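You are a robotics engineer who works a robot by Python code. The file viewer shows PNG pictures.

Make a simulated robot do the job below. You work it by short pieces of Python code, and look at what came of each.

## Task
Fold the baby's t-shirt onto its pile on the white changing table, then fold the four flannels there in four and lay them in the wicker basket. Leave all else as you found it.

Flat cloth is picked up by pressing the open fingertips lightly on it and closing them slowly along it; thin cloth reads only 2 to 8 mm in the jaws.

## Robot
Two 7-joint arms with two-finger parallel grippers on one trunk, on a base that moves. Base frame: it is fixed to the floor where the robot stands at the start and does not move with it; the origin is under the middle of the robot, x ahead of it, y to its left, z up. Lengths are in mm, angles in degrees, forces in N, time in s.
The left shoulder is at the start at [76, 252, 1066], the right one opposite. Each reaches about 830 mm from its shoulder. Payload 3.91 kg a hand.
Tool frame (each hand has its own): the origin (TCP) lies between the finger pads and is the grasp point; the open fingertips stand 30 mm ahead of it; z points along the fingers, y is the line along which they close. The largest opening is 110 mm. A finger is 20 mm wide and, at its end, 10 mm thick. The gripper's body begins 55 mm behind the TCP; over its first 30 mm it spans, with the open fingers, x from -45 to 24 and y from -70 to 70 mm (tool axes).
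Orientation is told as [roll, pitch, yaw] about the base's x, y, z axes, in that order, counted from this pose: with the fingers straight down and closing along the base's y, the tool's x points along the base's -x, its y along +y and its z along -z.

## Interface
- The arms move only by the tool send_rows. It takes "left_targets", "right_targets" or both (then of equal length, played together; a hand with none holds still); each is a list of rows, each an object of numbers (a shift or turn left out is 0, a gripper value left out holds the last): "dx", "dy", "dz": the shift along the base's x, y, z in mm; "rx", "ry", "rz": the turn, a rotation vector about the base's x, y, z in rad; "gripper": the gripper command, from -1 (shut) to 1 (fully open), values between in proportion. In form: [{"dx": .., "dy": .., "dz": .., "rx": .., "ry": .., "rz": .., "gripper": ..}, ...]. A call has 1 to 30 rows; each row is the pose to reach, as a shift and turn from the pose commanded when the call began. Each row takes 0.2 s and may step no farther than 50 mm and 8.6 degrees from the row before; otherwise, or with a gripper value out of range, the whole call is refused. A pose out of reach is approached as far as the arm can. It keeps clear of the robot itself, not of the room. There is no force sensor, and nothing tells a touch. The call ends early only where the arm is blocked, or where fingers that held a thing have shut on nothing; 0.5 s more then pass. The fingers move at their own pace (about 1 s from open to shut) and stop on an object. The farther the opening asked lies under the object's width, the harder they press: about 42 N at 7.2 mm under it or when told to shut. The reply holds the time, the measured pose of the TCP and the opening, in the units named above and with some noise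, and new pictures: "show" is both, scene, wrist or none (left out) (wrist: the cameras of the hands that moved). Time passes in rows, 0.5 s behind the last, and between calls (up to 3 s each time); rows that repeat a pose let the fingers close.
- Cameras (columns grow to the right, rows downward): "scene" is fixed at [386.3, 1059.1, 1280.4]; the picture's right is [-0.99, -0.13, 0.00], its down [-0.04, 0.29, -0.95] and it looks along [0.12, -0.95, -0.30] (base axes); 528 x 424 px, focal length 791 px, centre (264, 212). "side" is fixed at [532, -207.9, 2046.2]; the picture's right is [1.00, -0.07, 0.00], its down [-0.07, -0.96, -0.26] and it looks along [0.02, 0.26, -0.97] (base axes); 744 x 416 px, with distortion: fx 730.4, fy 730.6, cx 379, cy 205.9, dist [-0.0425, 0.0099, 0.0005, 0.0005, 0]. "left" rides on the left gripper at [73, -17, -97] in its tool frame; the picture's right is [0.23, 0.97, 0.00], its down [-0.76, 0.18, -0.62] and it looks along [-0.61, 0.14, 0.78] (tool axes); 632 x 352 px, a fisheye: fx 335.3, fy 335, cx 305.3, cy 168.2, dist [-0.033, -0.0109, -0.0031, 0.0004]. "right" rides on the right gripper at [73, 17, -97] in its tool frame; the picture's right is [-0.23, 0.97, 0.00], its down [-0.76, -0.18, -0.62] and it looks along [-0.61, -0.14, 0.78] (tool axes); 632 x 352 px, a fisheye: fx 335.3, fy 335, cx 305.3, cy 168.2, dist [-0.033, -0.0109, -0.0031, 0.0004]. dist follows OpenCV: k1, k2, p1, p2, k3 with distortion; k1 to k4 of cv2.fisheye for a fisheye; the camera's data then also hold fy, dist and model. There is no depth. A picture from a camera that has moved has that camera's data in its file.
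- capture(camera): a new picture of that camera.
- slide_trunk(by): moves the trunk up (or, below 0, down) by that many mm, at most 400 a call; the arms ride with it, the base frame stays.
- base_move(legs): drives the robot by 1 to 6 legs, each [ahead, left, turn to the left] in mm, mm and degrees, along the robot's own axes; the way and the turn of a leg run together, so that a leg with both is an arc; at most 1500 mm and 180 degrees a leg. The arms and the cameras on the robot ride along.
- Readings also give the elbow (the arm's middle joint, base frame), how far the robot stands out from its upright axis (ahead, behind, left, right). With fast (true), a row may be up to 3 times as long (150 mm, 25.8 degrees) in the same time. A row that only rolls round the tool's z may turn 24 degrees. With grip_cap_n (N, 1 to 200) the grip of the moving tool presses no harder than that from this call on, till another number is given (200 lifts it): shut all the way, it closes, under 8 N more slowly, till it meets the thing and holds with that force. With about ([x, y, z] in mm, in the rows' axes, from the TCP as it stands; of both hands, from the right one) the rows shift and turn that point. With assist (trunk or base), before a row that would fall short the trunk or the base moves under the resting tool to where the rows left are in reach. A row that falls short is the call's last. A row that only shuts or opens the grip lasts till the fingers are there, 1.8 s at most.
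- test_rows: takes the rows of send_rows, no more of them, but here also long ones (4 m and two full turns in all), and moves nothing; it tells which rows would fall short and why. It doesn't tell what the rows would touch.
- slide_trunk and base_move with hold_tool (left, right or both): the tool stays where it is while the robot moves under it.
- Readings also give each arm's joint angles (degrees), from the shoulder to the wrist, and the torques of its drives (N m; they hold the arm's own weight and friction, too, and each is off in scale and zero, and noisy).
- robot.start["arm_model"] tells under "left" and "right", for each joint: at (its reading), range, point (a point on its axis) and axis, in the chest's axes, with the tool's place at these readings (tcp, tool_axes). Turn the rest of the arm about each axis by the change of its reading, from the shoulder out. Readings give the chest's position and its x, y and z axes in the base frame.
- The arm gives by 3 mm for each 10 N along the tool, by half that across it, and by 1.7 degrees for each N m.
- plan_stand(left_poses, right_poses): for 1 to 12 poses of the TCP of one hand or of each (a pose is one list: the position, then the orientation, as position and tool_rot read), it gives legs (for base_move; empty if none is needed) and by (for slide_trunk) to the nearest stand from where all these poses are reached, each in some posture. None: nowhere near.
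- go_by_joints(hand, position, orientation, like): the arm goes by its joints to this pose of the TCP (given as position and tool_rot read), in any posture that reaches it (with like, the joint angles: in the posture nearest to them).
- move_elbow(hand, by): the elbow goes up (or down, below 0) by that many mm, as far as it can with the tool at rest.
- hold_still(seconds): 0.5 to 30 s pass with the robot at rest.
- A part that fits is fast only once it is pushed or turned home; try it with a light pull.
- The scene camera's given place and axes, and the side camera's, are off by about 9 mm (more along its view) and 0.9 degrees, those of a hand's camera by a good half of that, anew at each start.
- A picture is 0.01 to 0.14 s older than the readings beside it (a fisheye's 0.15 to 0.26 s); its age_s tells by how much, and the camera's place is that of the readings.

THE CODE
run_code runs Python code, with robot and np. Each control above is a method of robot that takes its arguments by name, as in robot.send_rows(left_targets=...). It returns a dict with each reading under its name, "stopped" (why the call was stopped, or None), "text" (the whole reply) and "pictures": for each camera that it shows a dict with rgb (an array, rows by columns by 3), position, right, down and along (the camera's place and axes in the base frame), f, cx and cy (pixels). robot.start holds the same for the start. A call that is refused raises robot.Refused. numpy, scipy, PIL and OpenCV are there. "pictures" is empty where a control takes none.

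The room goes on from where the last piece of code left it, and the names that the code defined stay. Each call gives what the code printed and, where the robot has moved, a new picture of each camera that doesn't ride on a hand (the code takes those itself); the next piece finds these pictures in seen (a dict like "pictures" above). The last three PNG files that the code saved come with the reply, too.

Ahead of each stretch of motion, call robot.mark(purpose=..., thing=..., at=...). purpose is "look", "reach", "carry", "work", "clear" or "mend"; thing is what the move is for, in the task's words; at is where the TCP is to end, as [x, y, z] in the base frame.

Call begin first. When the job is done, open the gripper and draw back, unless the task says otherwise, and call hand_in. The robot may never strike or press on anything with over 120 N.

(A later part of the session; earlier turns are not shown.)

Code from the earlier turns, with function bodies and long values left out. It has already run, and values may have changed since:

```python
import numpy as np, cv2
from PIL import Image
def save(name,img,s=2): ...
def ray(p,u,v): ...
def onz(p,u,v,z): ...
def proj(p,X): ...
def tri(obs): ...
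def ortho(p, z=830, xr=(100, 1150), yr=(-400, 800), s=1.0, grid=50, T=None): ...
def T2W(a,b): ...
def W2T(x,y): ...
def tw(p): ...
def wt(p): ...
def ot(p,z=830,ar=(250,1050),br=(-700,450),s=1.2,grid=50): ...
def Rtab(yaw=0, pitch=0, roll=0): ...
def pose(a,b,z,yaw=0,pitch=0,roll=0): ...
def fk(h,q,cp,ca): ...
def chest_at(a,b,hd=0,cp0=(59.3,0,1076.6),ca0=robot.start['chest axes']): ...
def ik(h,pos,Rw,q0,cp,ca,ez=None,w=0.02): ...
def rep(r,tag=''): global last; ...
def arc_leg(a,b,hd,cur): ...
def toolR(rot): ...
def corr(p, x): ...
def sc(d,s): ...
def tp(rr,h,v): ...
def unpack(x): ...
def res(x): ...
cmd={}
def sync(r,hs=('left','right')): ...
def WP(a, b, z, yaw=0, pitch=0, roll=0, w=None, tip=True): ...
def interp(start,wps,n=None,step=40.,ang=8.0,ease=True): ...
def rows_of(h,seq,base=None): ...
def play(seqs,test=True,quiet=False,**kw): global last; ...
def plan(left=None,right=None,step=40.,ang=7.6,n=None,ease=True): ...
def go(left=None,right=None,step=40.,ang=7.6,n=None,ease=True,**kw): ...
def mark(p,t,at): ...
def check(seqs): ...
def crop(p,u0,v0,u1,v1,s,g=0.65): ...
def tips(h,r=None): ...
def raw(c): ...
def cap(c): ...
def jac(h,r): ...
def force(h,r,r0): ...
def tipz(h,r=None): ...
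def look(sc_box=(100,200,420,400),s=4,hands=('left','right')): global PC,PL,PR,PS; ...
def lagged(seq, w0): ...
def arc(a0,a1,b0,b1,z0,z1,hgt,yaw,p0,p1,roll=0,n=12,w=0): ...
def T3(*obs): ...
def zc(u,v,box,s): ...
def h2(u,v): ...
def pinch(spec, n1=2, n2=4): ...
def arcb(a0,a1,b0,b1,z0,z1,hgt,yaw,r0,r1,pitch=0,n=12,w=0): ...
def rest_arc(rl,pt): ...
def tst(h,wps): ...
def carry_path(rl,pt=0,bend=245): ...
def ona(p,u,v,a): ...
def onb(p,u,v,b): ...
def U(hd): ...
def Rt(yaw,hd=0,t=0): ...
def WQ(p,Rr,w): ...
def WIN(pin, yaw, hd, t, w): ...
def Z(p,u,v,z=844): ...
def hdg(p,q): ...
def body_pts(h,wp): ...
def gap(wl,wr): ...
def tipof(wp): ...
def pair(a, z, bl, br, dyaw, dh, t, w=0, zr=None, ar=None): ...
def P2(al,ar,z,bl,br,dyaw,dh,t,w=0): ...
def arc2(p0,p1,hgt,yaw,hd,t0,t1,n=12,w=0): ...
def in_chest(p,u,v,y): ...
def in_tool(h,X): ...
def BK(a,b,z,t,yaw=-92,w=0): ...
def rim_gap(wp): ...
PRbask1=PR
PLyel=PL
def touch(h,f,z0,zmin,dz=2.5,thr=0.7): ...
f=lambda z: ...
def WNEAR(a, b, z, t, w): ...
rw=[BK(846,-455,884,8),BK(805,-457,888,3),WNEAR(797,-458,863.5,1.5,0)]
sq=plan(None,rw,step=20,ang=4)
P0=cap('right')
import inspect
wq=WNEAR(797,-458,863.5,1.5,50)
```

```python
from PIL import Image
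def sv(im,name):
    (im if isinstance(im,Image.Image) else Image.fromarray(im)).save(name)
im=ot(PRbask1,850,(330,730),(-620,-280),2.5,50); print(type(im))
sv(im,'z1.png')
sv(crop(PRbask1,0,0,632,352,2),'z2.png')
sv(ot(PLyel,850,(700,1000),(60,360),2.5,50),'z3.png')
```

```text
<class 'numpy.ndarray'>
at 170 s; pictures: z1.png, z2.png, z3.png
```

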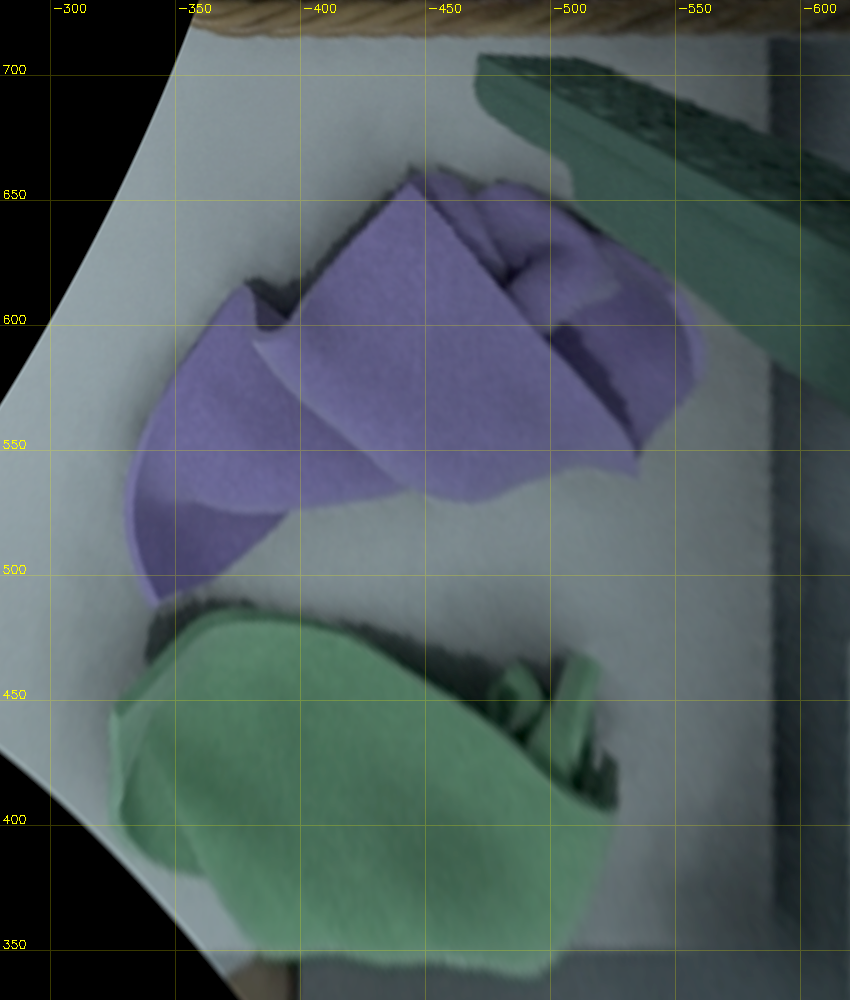

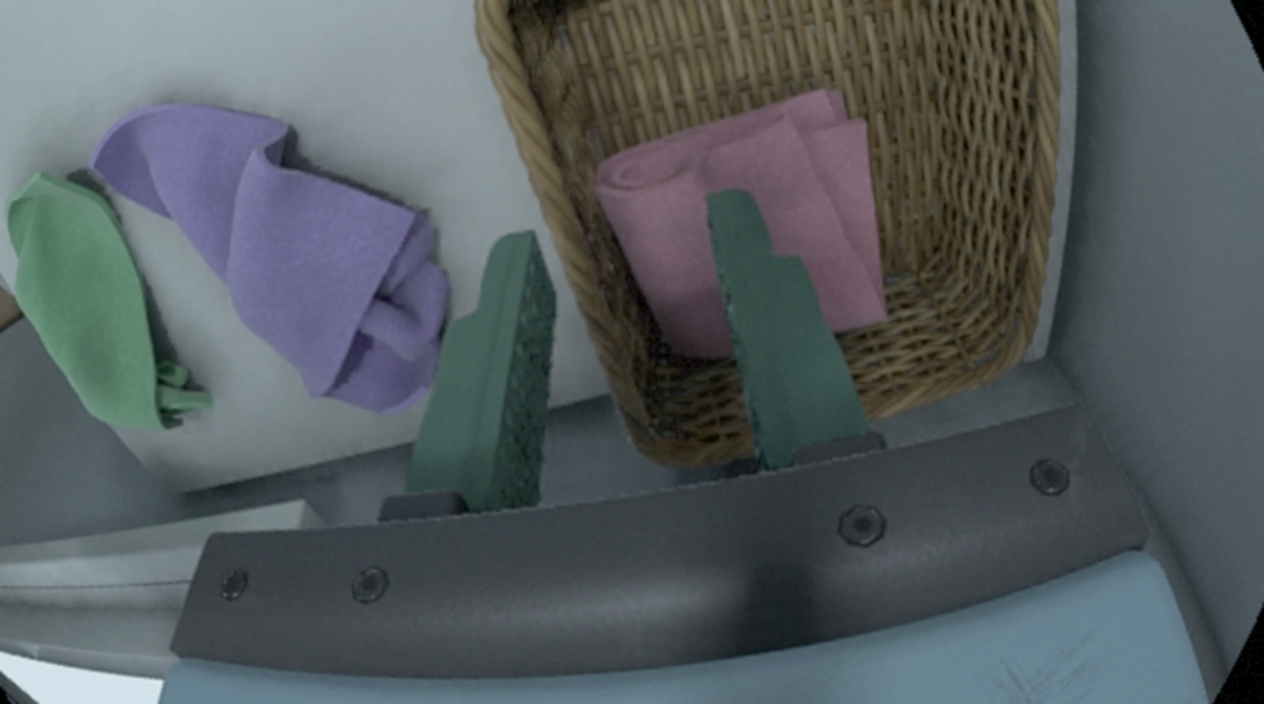

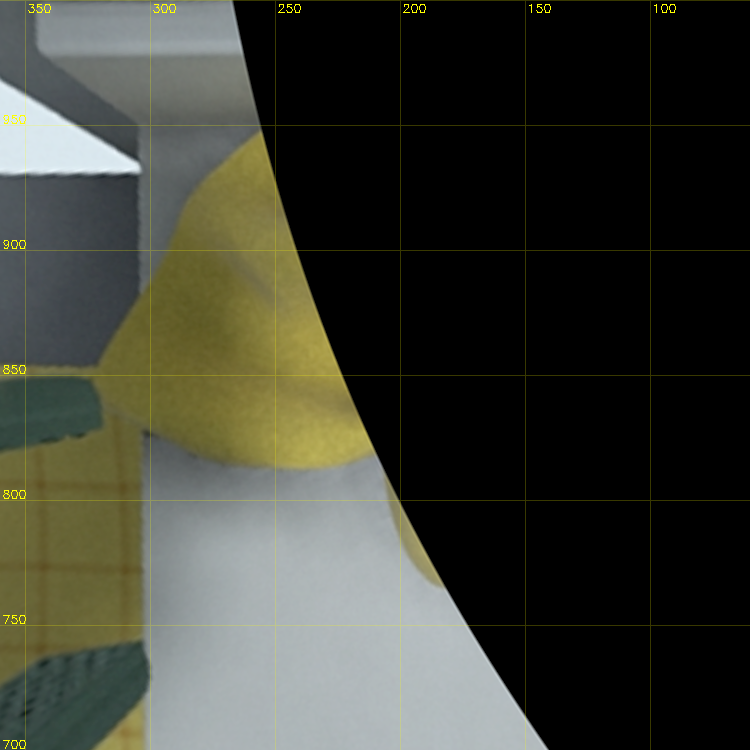

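```python
box=(100,200,420,400)
A=T3((PC,*zc(383,220,box,4)),(PRbask1,*h2(92,165))); print(A)
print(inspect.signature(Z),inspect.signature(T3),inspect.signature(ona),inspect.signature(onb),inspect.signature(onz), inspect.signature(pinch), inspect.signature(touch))
sv(crop(PC,130,225,290,300,8),'z1.png')
import dis
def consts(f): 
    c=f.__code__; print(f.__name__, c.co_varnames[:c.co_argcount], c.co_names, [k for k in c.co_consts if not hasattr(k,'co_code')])
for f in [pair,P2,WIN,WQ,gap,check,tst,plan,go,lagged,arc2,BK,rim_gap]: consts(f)
for wp in [pair(530,1094,-8,-226,0,18,20),P2(546,528,863,-26,-50,32,0,0) if False else pair(725,915,-8,-226,20,18,18)]:
    for w_ in wp: print(np.round(w_[0]),np.round(tipof(w_)))
```

```text
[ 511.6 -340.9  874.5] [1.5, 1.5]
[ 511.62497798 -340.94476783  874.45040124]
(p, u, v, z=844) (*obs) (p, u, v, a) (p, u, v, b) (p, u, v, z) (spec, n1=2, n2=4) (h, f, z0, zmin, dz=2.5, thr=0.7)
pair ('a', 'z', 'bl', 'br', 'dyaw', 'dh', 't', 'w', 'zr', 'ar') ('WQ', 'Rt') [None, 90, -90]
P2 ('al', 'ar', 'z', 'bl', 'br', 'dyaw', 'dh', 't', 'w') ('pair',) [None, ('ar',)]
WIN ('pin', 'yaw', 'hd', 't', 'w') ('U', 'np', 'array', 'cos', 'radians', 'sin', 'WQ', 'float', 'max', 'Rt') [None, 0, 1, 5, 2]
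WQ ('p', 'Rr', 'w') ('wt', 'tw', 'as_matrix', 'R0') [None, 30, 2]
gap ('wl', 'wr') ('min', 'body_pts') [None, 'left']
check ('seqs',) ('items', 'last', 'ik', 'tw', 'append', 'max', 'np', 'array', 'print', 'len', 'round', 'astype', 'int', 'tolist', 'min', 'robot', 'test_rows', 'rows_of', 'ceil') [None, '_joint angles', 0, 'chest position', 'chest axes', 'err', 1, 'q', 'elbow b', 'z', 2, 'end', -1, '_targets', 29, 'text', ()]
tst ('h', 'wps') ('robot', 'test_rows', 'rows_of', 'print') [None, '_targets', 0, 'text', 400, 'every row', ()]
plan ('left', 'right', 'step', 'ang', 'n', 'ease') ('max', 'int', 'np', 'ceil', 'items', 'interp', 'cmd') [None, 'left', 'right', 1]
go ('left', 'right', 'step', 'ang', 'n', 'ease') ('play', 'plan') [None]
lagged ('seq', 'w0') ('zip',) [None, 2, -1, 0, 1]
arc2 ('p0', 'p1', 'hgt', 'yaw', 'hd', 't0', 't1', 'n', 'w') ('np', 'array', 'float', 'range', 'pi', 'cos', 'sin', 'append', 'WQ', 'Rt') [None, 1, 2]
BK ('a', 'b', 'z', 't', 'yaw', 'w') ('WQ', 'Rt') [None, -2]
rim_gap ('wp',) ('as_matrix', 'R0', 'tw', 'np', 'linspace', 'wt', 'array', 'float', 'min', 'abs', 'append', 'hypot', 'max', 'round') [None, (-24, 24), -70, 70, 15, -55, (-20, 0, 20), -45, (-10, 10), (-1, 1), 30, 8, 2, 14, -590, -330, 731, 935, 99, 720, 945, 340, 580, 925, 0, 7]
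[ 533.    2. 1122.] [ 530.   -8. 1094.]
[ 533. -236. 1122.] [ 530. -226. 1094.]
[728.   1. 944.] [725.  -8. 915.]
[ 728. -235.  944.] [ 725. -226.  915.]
at 170 s; pictures: z1.png
```

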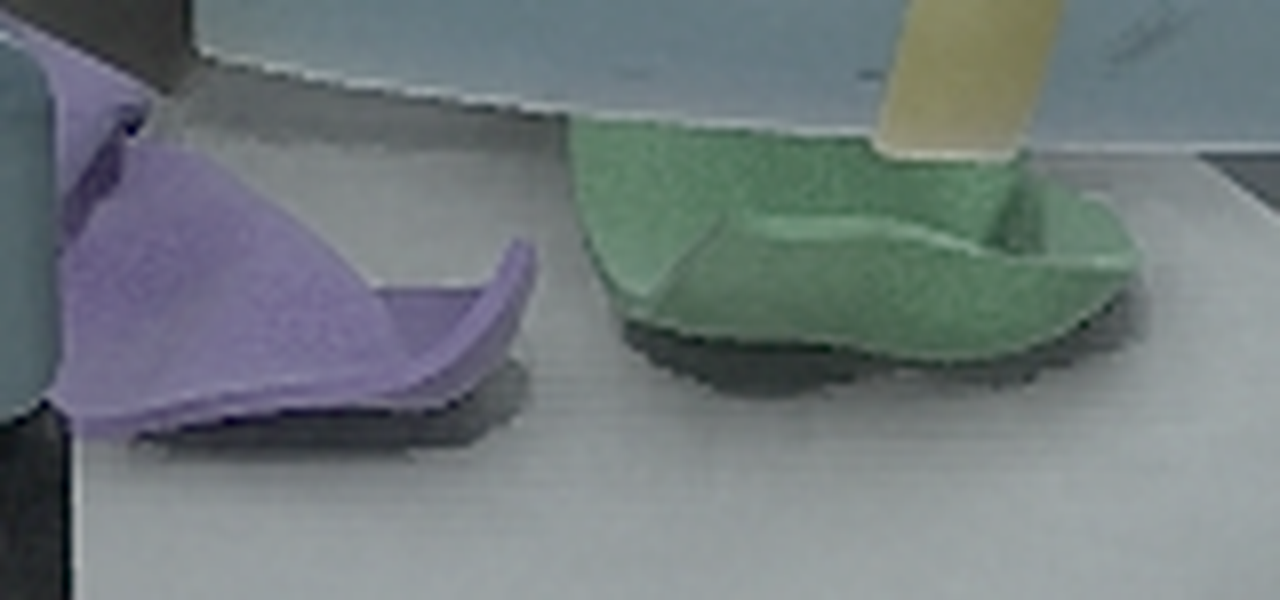

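```python
way=[WQ((820,-455,975),Rt(-92,0,0),46),WQ((740,-430,1000),Rt(-100,0,0),42),WQ((600,-375,985),Rt(-116,0,0),40),WQ((522,-349,925),Rt(-125,0,0),40)]
s=plan(right=way)
check(s)
tst('right',way+[WQ((522,-349,849),Rt(-125,0,0),40)])
```

```text
right 12 err 0.0 q [145, 90, -97, 133, -78, 102, -8] elbow b -549.0 -402.0 z 1074.0 end [ 297. -549. 1074.]
every row is in reach
right every row is in reach
at 170 s; pictures: scene, side
```

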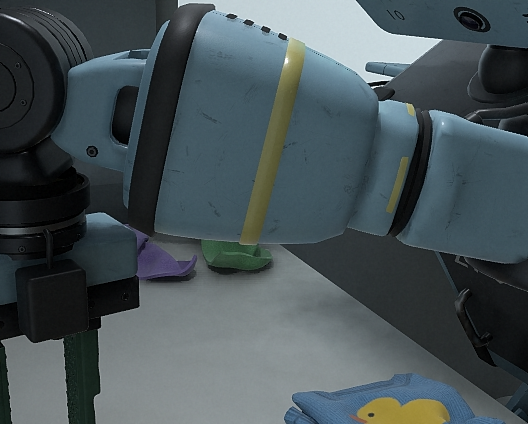

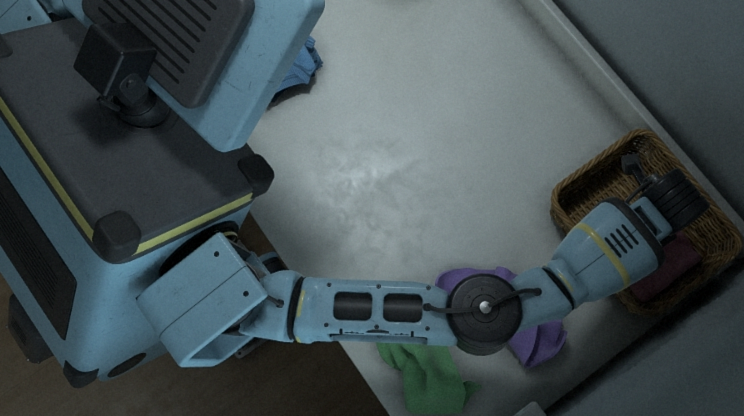

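```python
for hd,t in [(145,10),(180,10),(200,12),(180,15),(230,15)]:
    way=[WQ((820,-455,975),Rt(-92,0,0),46),WQ((740,-430,1000),Rt(-100,0,0),42),WQ((600,-375,985),Rt(-116,hd,t*.7),40),WQ((530,-352,925),Rt(-125,hd,t),40),WQ((522,-349,849),Rt(-125,hd,t),40)]
    print(hd,t); check(plan(right=way))
print(robot.start['arm_model']['right'].keys() if hasattr(robot.start['arm_model']['right'],'keys') else robot.start['arm_model']['right'])
am=robot.start['arm_model']['right']
try:
    print([j['range'] for j in am['joints']])
except Exception as e: print(am)
```

```text
145 10
right 13 err 0.0 q [137, 90, -105, 127, -80, 92, -14] elbow b -548.0 -401.0 z 1066.0 end [ 301. -548. 1066.]
every row is in reach
180 10
right 13 err 0.0 q [137, 86, -105, 128, -82, 96, -10] elbow b -544.0 -401.0 z 1071.0 end [ 321. -544. 1071.]
every row is in reach
200 12
right 13 err 0.0 q [137, 83, -106, 128, -84, 99, -7] elbow b -541.0 -401.0 z 1075.0 end [ 337. -541. 1075.]
every row is in reach
180 15
right 13 err 0.0 q [136, 83, -106, 124, -79, 98, -10] elbow b -540.0 -401.0 z 1075.0 end [ 337. -540. 1075.]
every row is in reach
230 15
right 13 err 0.0 q [140, 80, -110, 131, -88, 101, -1] elbow b -535.0 -401.0 z 1082.0 end [ 354. -535. 1082.]
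every row is in reach
dict_keys(['at', 'range', 'point', 'axis', 'slides', 'tcp', 'tool_axes'])
{'at': [147.28, 39.49, -81.54, 128.51, -58.93, 96.27, -87.88], 'range': [[-66.0, 170.0], [-23.0, 147.0], [-147.0, 147.0], [2.0, 144.0], [-164.0, 164.0], [-115.0, 115.0], [-172.0, 172.0]], 'point': [[20.0, -182.0, 0.0], [20.0, -252.0, 0.0], [61.7, -315.5, 64.8], [165.3, -440.7, 234.4], [170.3, -343.8, 268.0], [151.3, -136.3, 283.1], [180.2, -136.3, 236.3]], 'axis': [[0.0, -1.0, 0.0], [0.8413, 0.0, -0.5405], [0.4172, -0.6359, 0.6493], [-0.8827, -0.1135, 0.456], [-0.0905, 0.9933, 0.072], [-0.8505, -0.0395, -0.5246], [0.525, -0.0004, -0.8511]], 'slides': [False, False, False, False, False, False, False], 'tcp': [251.1, -136.3, 121.4], 'tool_axes': [[-0.8511, -0.0025, -0.525], [-0.0019, 1.0, -0.0016], [0.525, -0.0004, -0.8511]]}
at 170 s; pictures: scene, side
```

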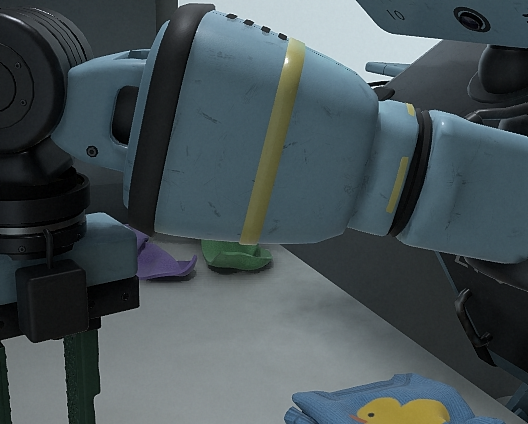

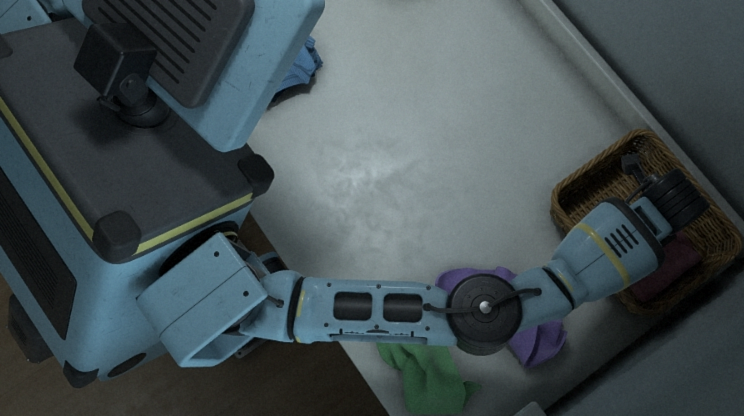

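```python
names=[k for k,v in globals().items() if isinstance(v,dict) and 'rgb' in v]
print(names)
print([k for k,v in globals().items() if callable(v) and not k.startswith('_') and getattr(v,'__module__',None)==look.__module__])
p=robot.start['pictures']['scene']
sv(crop(p,0,0,528,424,2),'z1.png')
```

```text
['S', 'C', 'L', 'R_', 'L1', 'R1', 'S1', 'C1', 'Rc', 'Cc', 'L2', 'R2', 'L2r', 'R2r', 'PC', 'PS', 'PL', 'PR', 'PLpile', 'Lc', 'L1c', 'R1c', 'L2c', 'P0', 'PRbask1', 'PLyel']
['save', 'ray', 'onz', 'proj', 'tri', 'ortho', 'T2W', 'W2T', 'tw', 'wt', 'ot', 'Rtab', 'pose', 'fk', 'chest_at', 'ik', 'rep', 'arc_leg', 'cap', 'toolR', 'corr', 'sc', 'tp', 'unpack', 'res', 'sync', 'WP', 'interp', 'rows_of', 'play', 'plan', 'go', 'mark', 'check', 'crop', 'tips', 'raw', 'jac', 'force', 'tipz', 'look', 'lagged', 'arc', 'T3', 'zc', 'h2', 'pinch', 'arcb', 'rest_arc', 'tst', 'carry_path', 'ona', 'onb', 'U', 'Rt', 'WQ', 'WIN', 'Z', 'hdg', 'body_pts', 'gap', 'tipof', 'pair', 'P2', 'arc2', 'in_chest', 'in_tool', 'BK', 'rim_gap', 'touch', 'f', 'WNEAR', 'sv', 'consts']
at 170 s; pictures: z1.png
```

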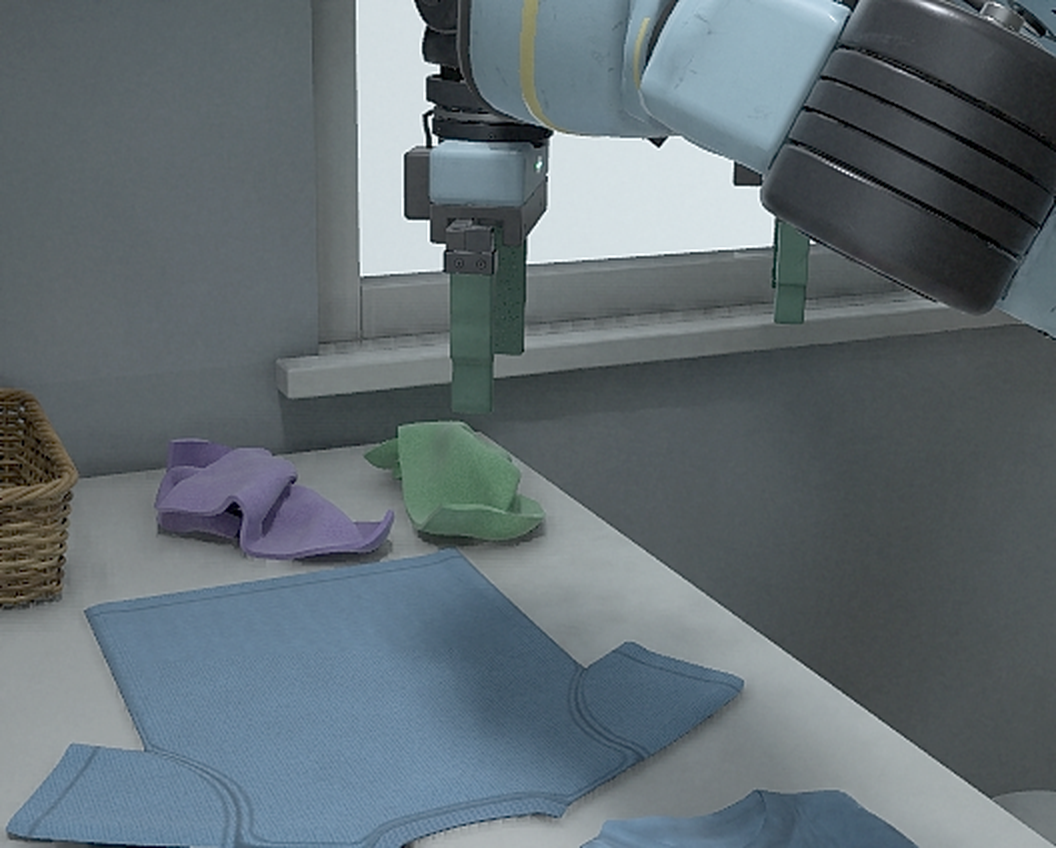

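```python
mark('clear','pink flannel',(820,-455,1005))
way=[WQ((820,-455,975),Rt(-92,0,0),46),WQ((740,-430,1000),Rt(-100,0,0),42),WQ((600,-375,985),Rt(-116,180,4),40),WQ((528,-350,915),Rt(-125,180,6),40)]
s=plan(right=way,step=36)
sq=s['right']
k=next(i for i,w_ in enumerate(sq) if tipof(w_)[2]>970)
print(len(sq),k)
mark('reach','purple flannel',way[-1])
r=play(s)
look((130,215,290,300),8,hands=('right',))
```

```text
13 3
 t=173.1 stop=None
  left: T[819.5, 250.3, 1029.9] w=38.4 q=[137, 15, -90, 45, -83, 102, -52] el=[539, 361, 1149] tq=[29.94, 0.02, 6.48, -0.54, -0.06, -0.04]
  right: T[531.1, -349.5, 944.3] w=40.3 q=[143, 86, -99, 128, -77, 103, -9] el=[318, -545, 1080] tq=[8.18, -4.91, 6.05, -0.86, 0.08, 0.1]
at 173 s; pictures: scene, side, right.png, z1.png
```

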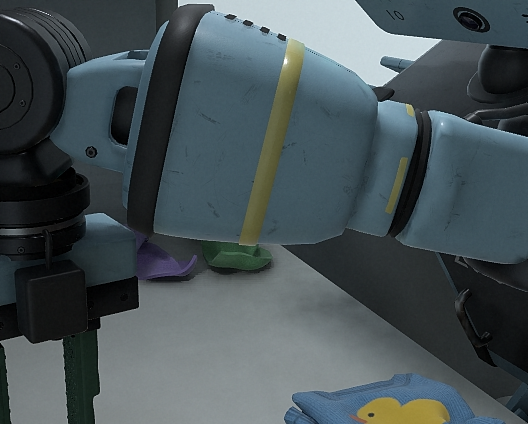

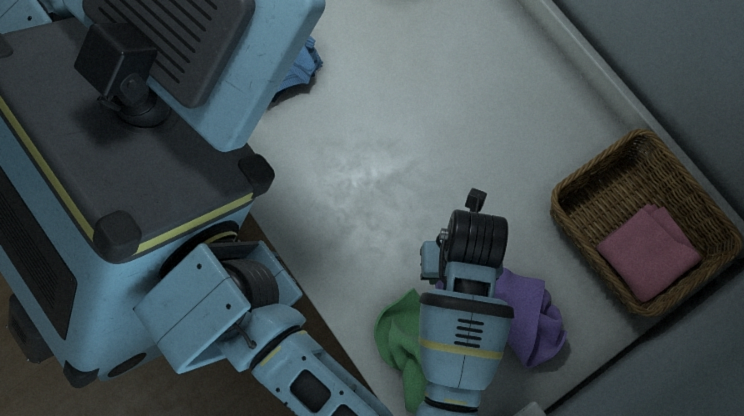

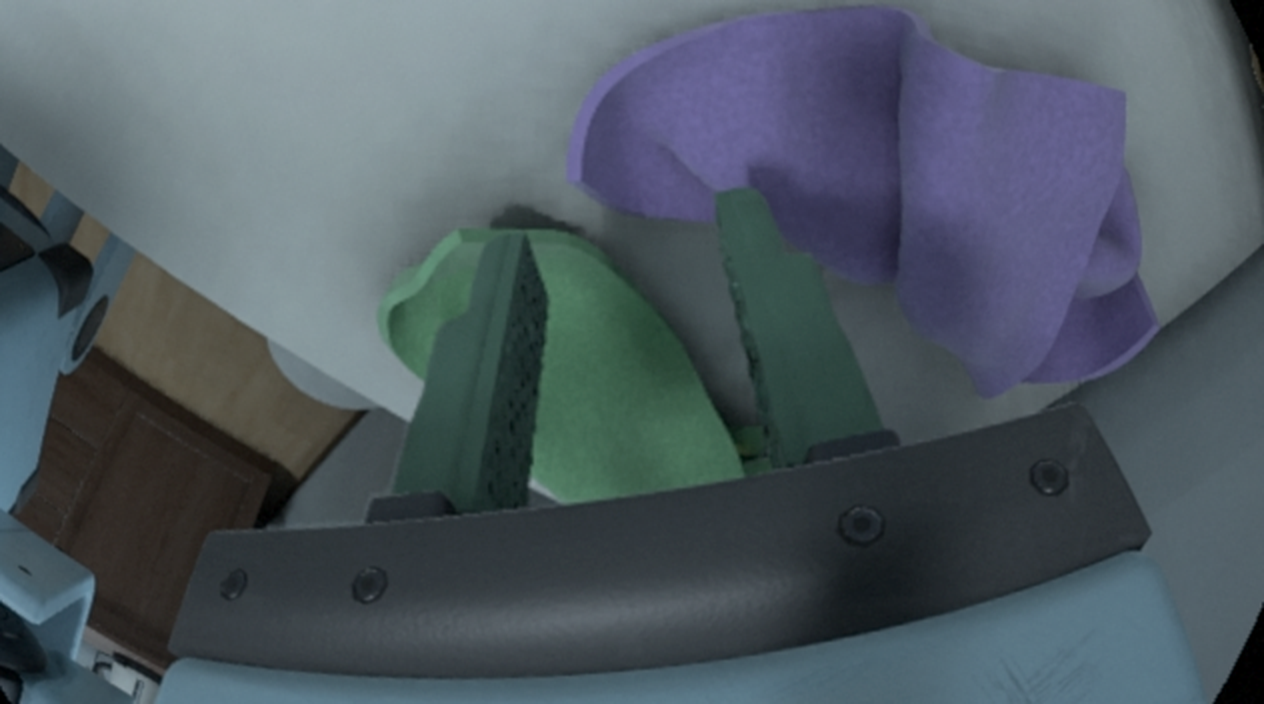

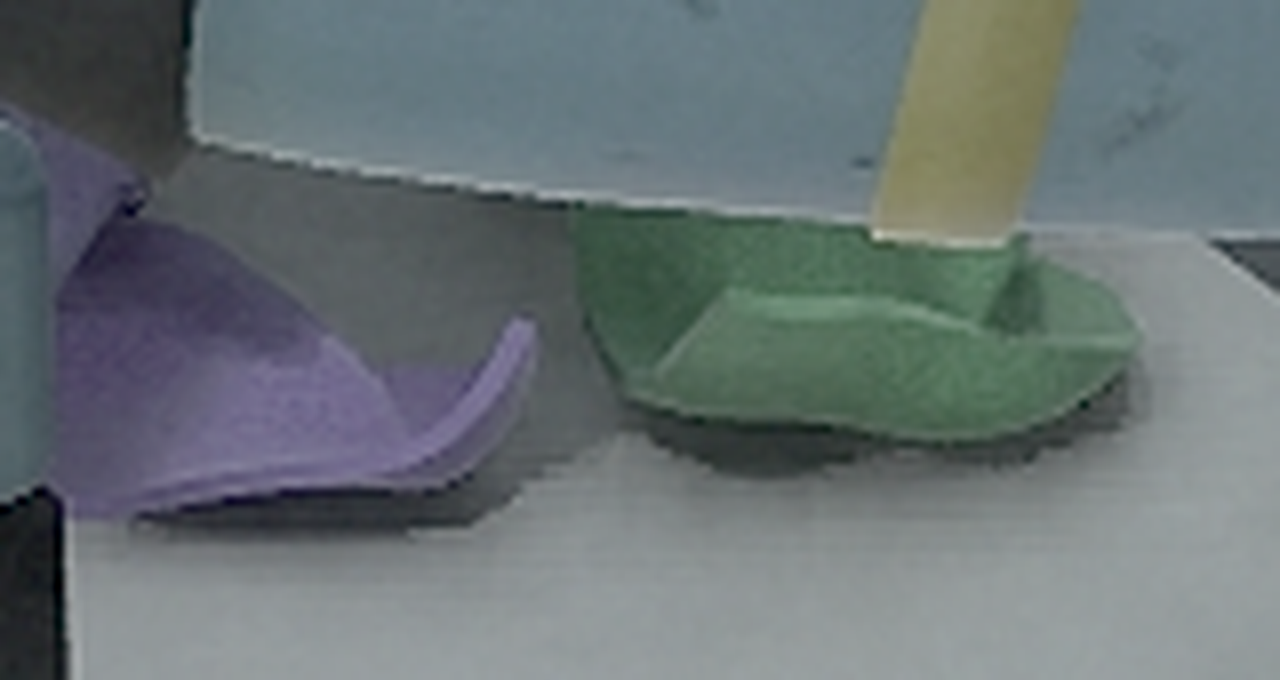

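```python
PRpur=PR; PCpur=PC
box=(130,215,290,300)
A=T3((PC,*zc(524,320,box,8)),(PR,*h2(573,180)),(PRbask1,*h2(92,165))); print(A)
G=T3((PC,*zc(730,290,box,8)),(PR,*h2(460,231)),(PRbask1,*h2(42,174))); print(G)
for u,v,z in [(590,100,858),(620,65,851),(680,38,848),(760,17,848),(610,205,855),(650,217,847),(700,222,845),(660,148,848)]:
    print((u,v),np.round(Z(PR,u,v,z)))
sv(ot(PR,850,(420,620),(-440,-280),5,20),'z2.png')
sv(ot(PS,862,(700,960),(-610,-320),3,50),'z3.png')
```

```text
[ 511.7 -341.   874.7] [1.1, 0.5, 1.6]
[ 511.68625218 -340.99053111  874.71186536]
[ 478.  -326.5  880.2] [2.0, 0.6, 1.6]
[ 478.0392536  -326.47917543  880.21709814]
(590, 100) [ 526. -332.  858.]
(620, 65) [ 538. -333.  851.]
(680, 38) [ 555. -340.  848.]
(760, 17) [ 576. -351.  848.]
(610, 205) [ 502. -361.  855.]
(650, 217) [ 503. -377.  847.]
(700, 222) [ 513. -391.  845.]
(660, 148) [ 525. -361.  848.]
at 173 s; pictures: z2.png, z3.png
```

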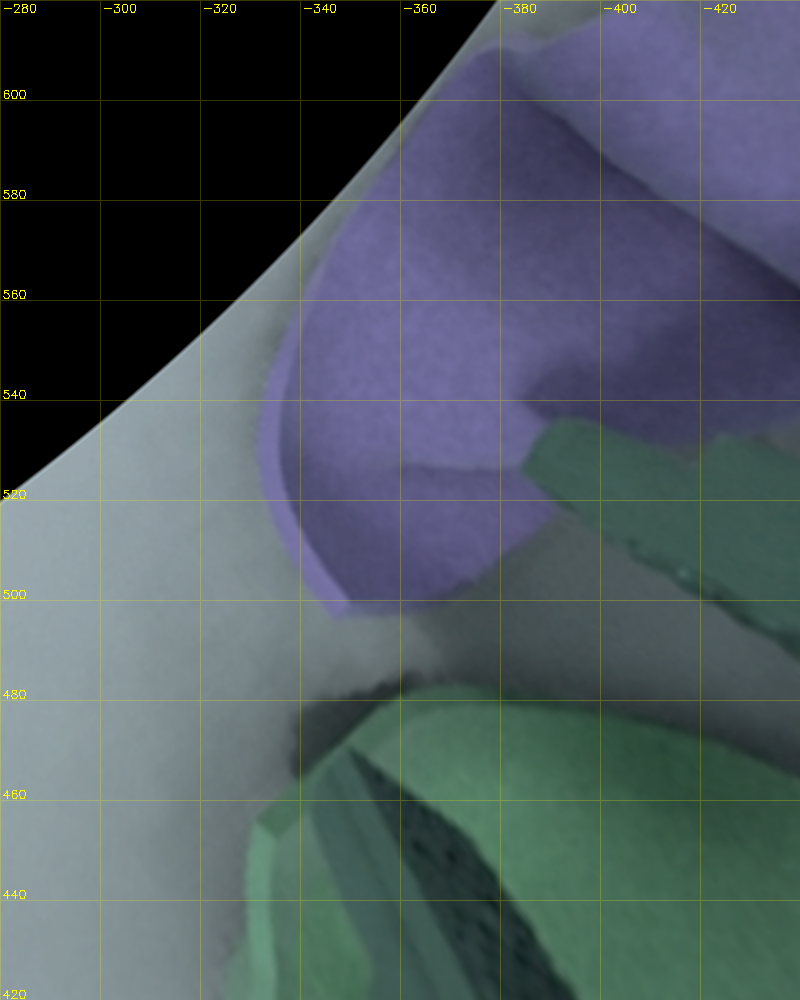

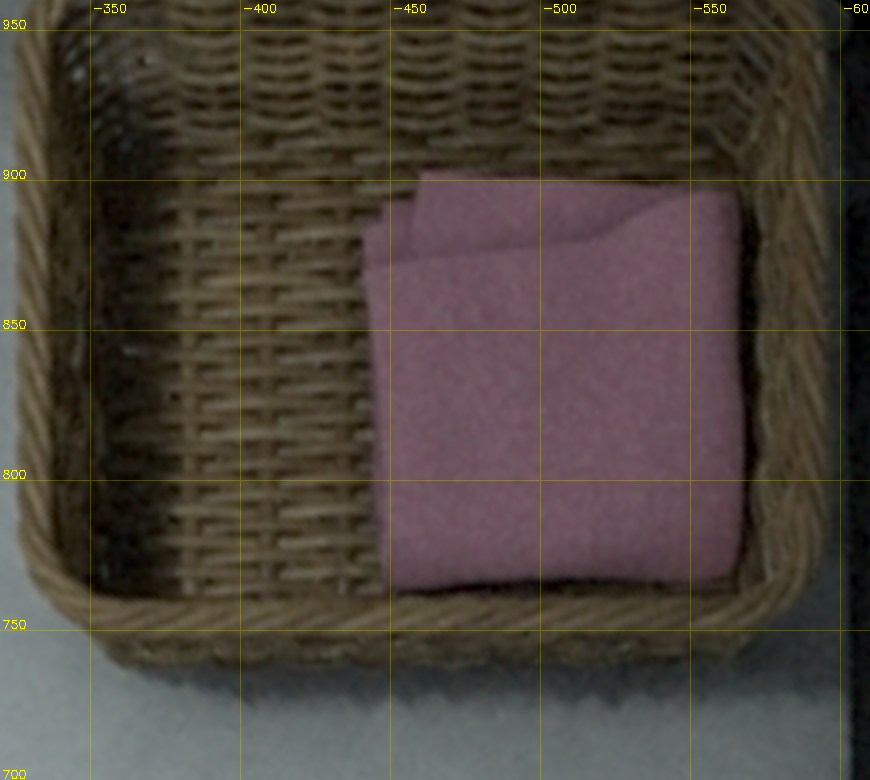

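```python
Rg=Rt(-127,180,5)
wg=WQ((519,-349,848.5),Rg,38)
mark('reach','purple flannel',wg)
s=interp(cmd['right'],[WQ((520,-349,885),Rg,38),wg],5)
s2=lagged(interp(wg,[WQ((519,-349,848.5),Rg,0)],5,ease=False),38)
r=play({'right':s+s2})
look((130,215,290,300),8,hands=('right',))
```

```text
t=181.2 stop=None
  left: T[819.3, 250.2, 1030.0] w=38.4 q=[137, 15, -90, 45, -83, 102, -52] el=[539, 361, 1149] tq=[29.01, 0.08, 6.35, -0.63, -0.04, -0.02]
  right: T[521.5, -349.2, 878.7] w=3.0 q=[135, 89, -103, 132, -86, 94, -7] el=[302, -548, 1067] tq=[6.88, -3.14, 5.67, 0.33, 0.04, 0.0]
at 181 s; pictures: scene, side, right.png, z1.png
```

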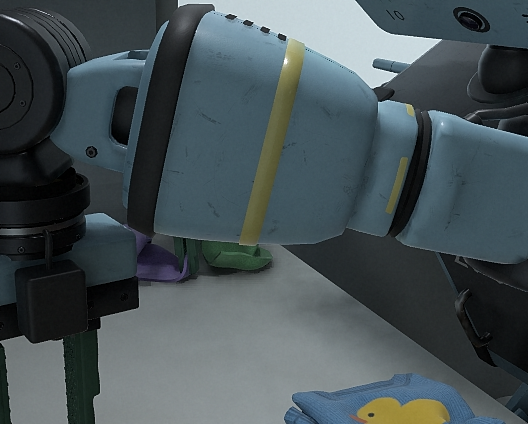

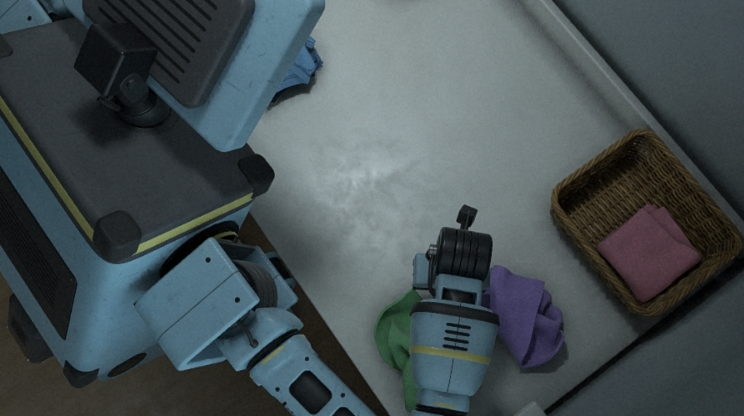

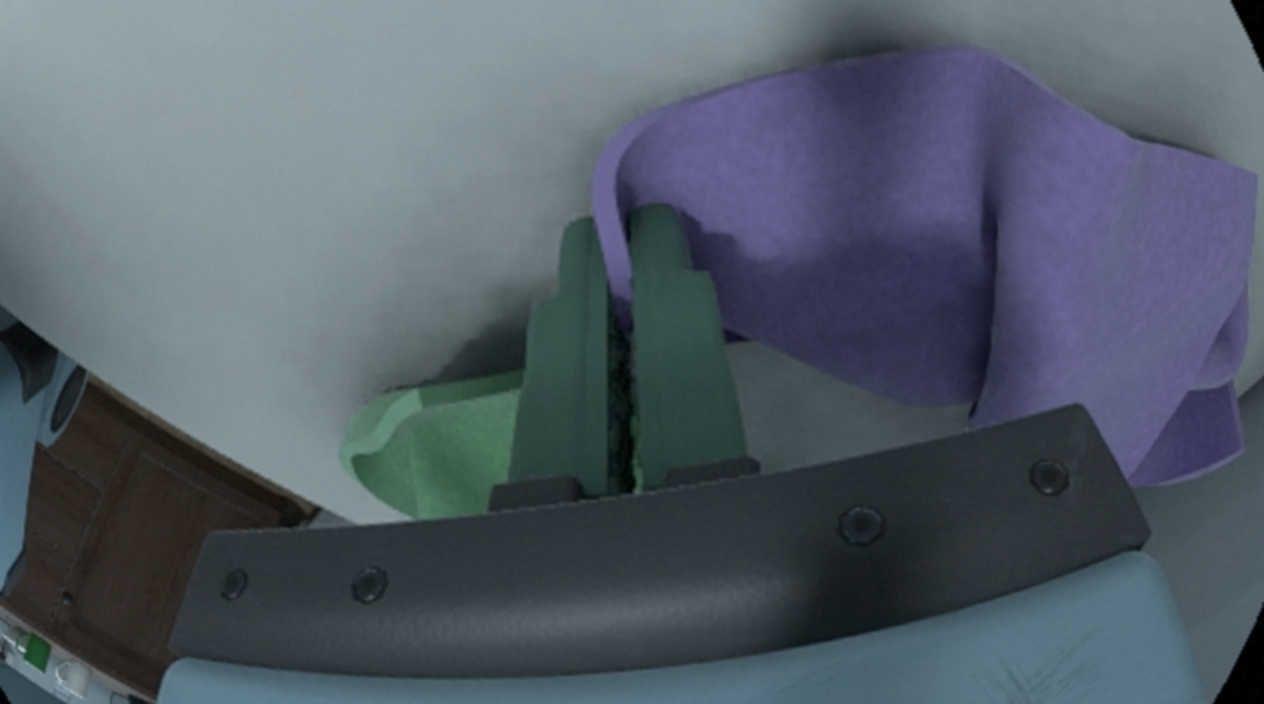

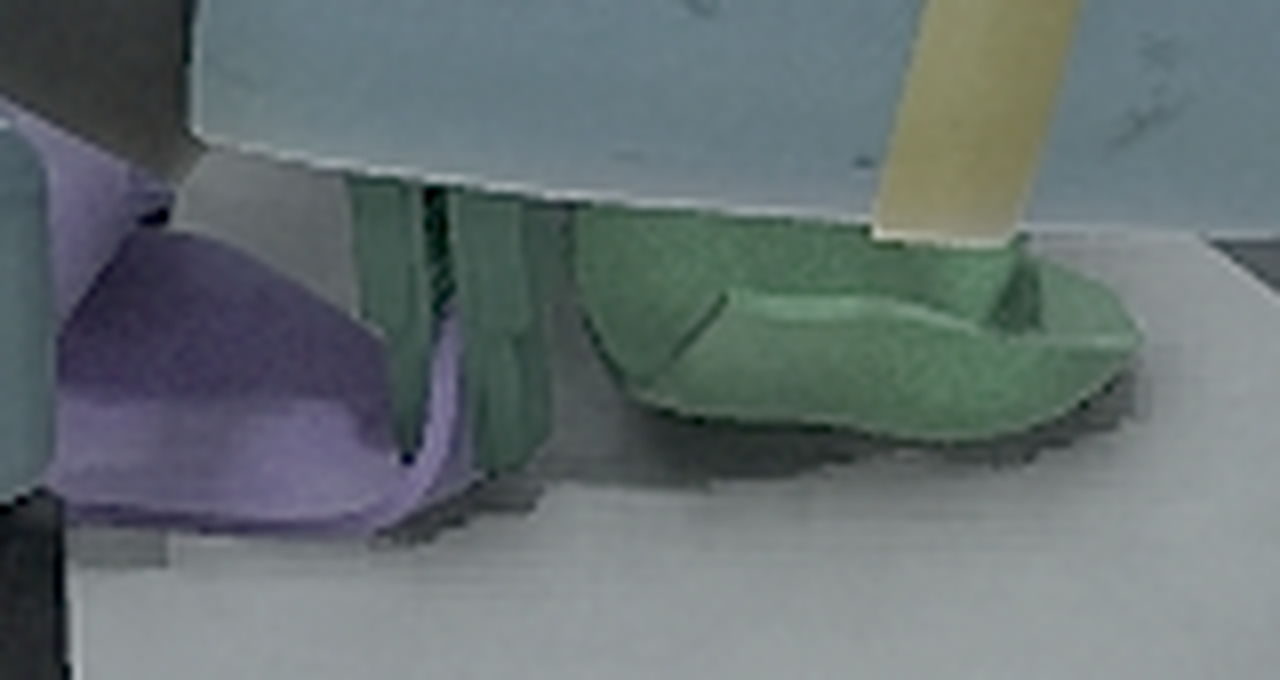

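```python
wayR=[WQ((528,-353,915),Rt(-124,180,3),0),WQ((570,-350,1030),Rt(-112,90,6),0),WQ((612,-300,1130),Rt(-98,90,18),0),WQ((630,-215,1180),Rt(-90,90,28),0)]
wayL=[WQ((740,170,1050),Rt(95,-90,25),40),WQ((630,40,1075),Rt(90,-90,52),44)]
s=plan(left=wayL,right=wayR,step=32)
check(s)
print(min(gap(a_,b_) for a_,b_ in zip(s['left'],s['right'])))
print(gap(WQ((630,-110,1000),Rt(90,-90,55),30),wayR[-1]),gap(WQ((630,-70,1030),Rt(90,-90,55),30),wayR[-1]))
```

```text
left 13 err 0.0 q [124, 35, -68, 105, -63, 63, -21] elbow b 376.0 468.0 z 1089.0 end [ 504.  468. 1089.]
right 13 err 0.0 q [154, 56, -79, 89, -49, 105, -36] elbow b -548.0 -468.0 z 1069.0 end [ 441. -468. 1182.]
every row is in reach
251.77164466275354
140.47161554959555 174.88742998226232
at 181 s; pictures: scene, side
```

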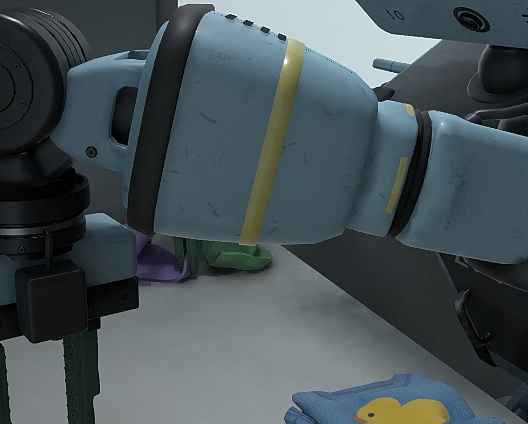

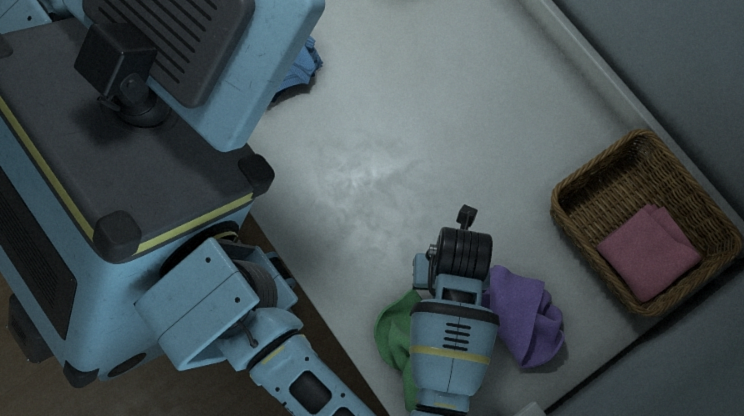

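```python
wayR=[WQ((528,-353,915),Rt(-124,180,2),0),WQ((575,-350,1030),Rt(-112,30,8),0),WQ((625,-300,1130),Rt(-98,30,20),0),WQ((650,-215,1178),Rt(-90,30,28),0)]
wayL=[WQ((745,170,1050),Rt(95,-90,25),40),WQ((645,40,1075),Rt(90,-90,52),44)]
s=plan(left=wayL,right=wayR,step=30)
check(s)
mark('carry','purple flannel',wayR[-1])
r=play(s)
look((0,0,400,400),2.5)
```

```text
left 14 err 0.0 q [124, 34, -67, 102, -63, 64, -23] elbow b 374.0 462.0 z 1088.0 end [ 508.  461. 1088.]
right 14 err 0.0 q [158, 58, -78, 105, -71, 99, -33] elbow b -548.0 -475.0 z 1069.0 end [ 425. -475. 1190.]
every row is in reach
 t=184.6 stop=None
  left: T[644.7, 63.7, 1093.3] w=44.5 q=[124, 34, -67, 102, -63, 65, -24] el=[508, 462, 1087] tq=[23.28, 0.32, 10.1, -0.27, 0.43, -0.52]
  right: T[637.7, -222.1, 1204.7] w=3.0 q=[158, 58, -78, 105, -71, 99, -32] el=[427, -475, 1188] tq=[12.06, -4.76, 5.86, -2.57, -0.31, -0.65]
at 185 s; pictures: scene, side, left.png, right.png, z1.png
```

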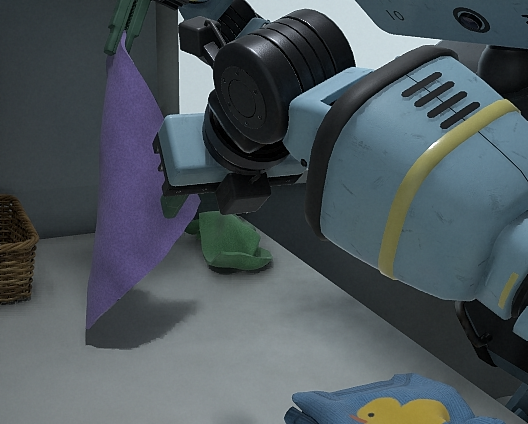

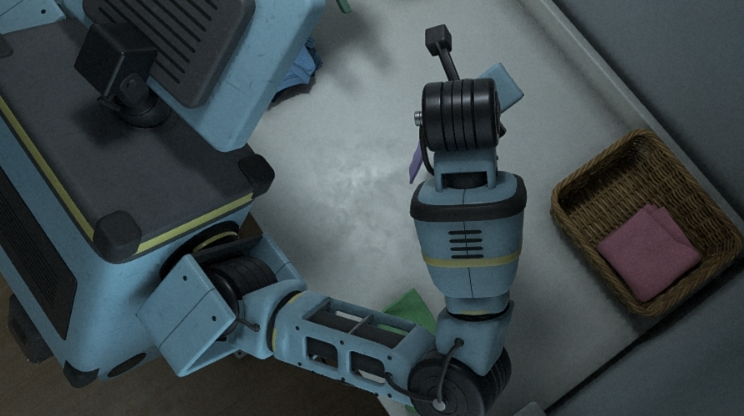

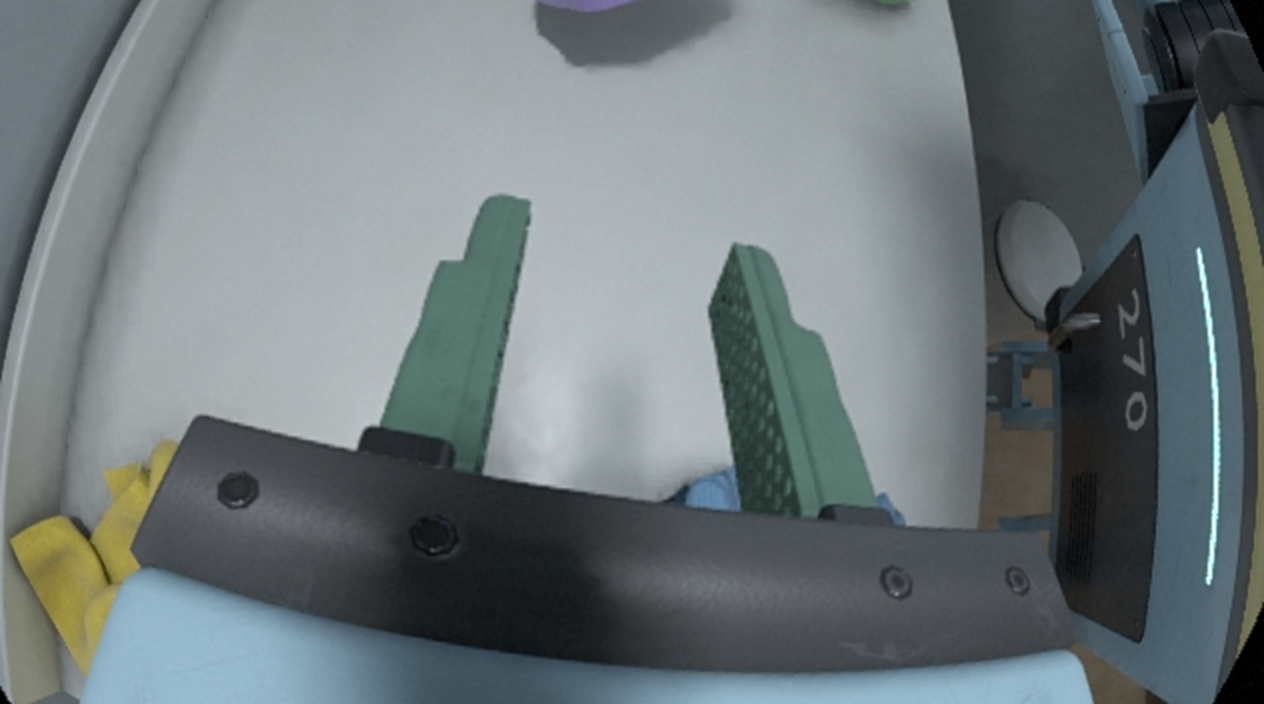

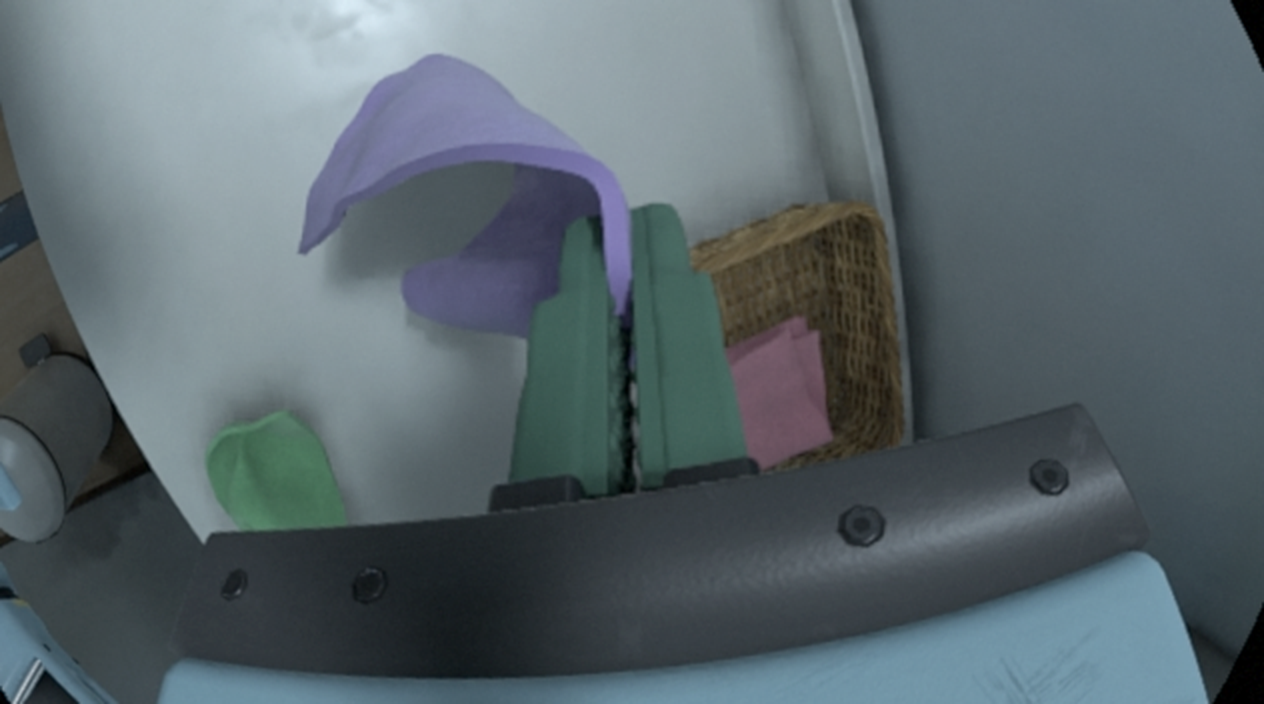

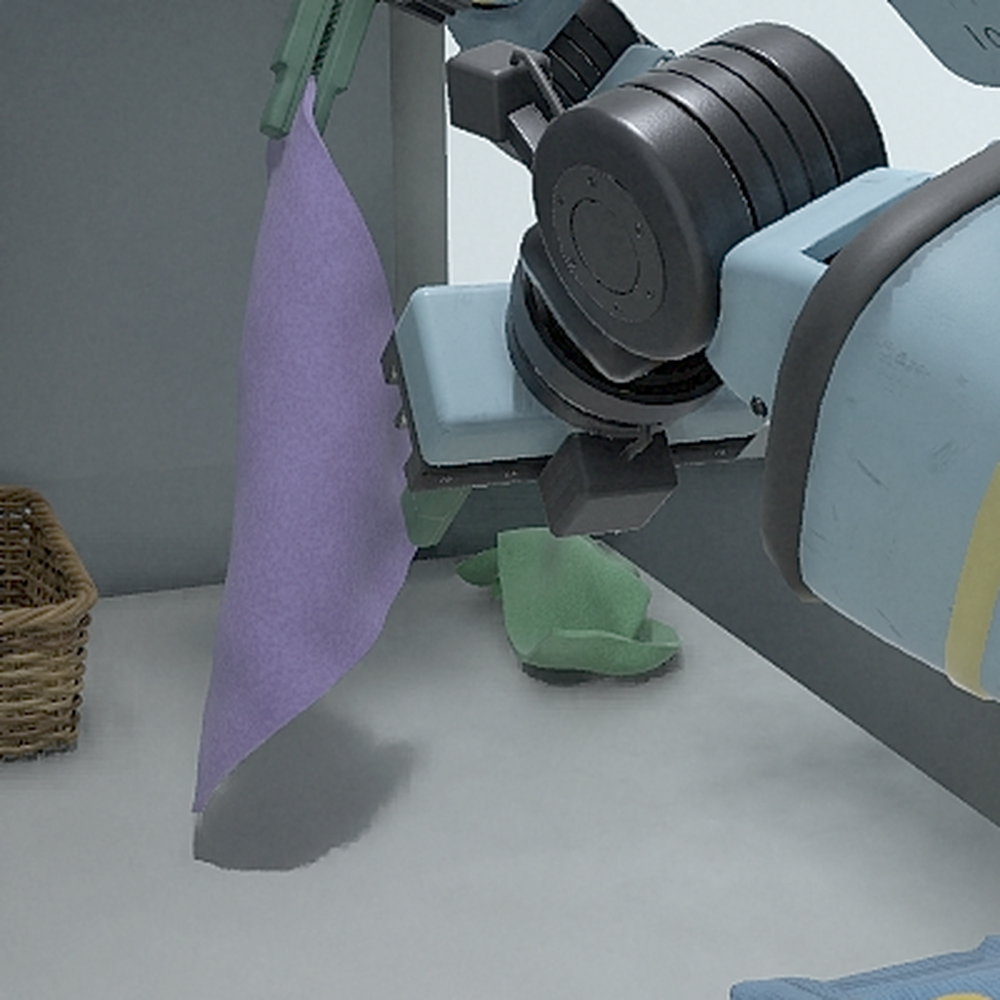

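```python
look((60,0,260,360),3,hands=('right',))
sv(crop(PS,370,110,470,210,8),'z2.png')
```

```text
at 189 s; pictures: right.png, z1.png, z2.png
```

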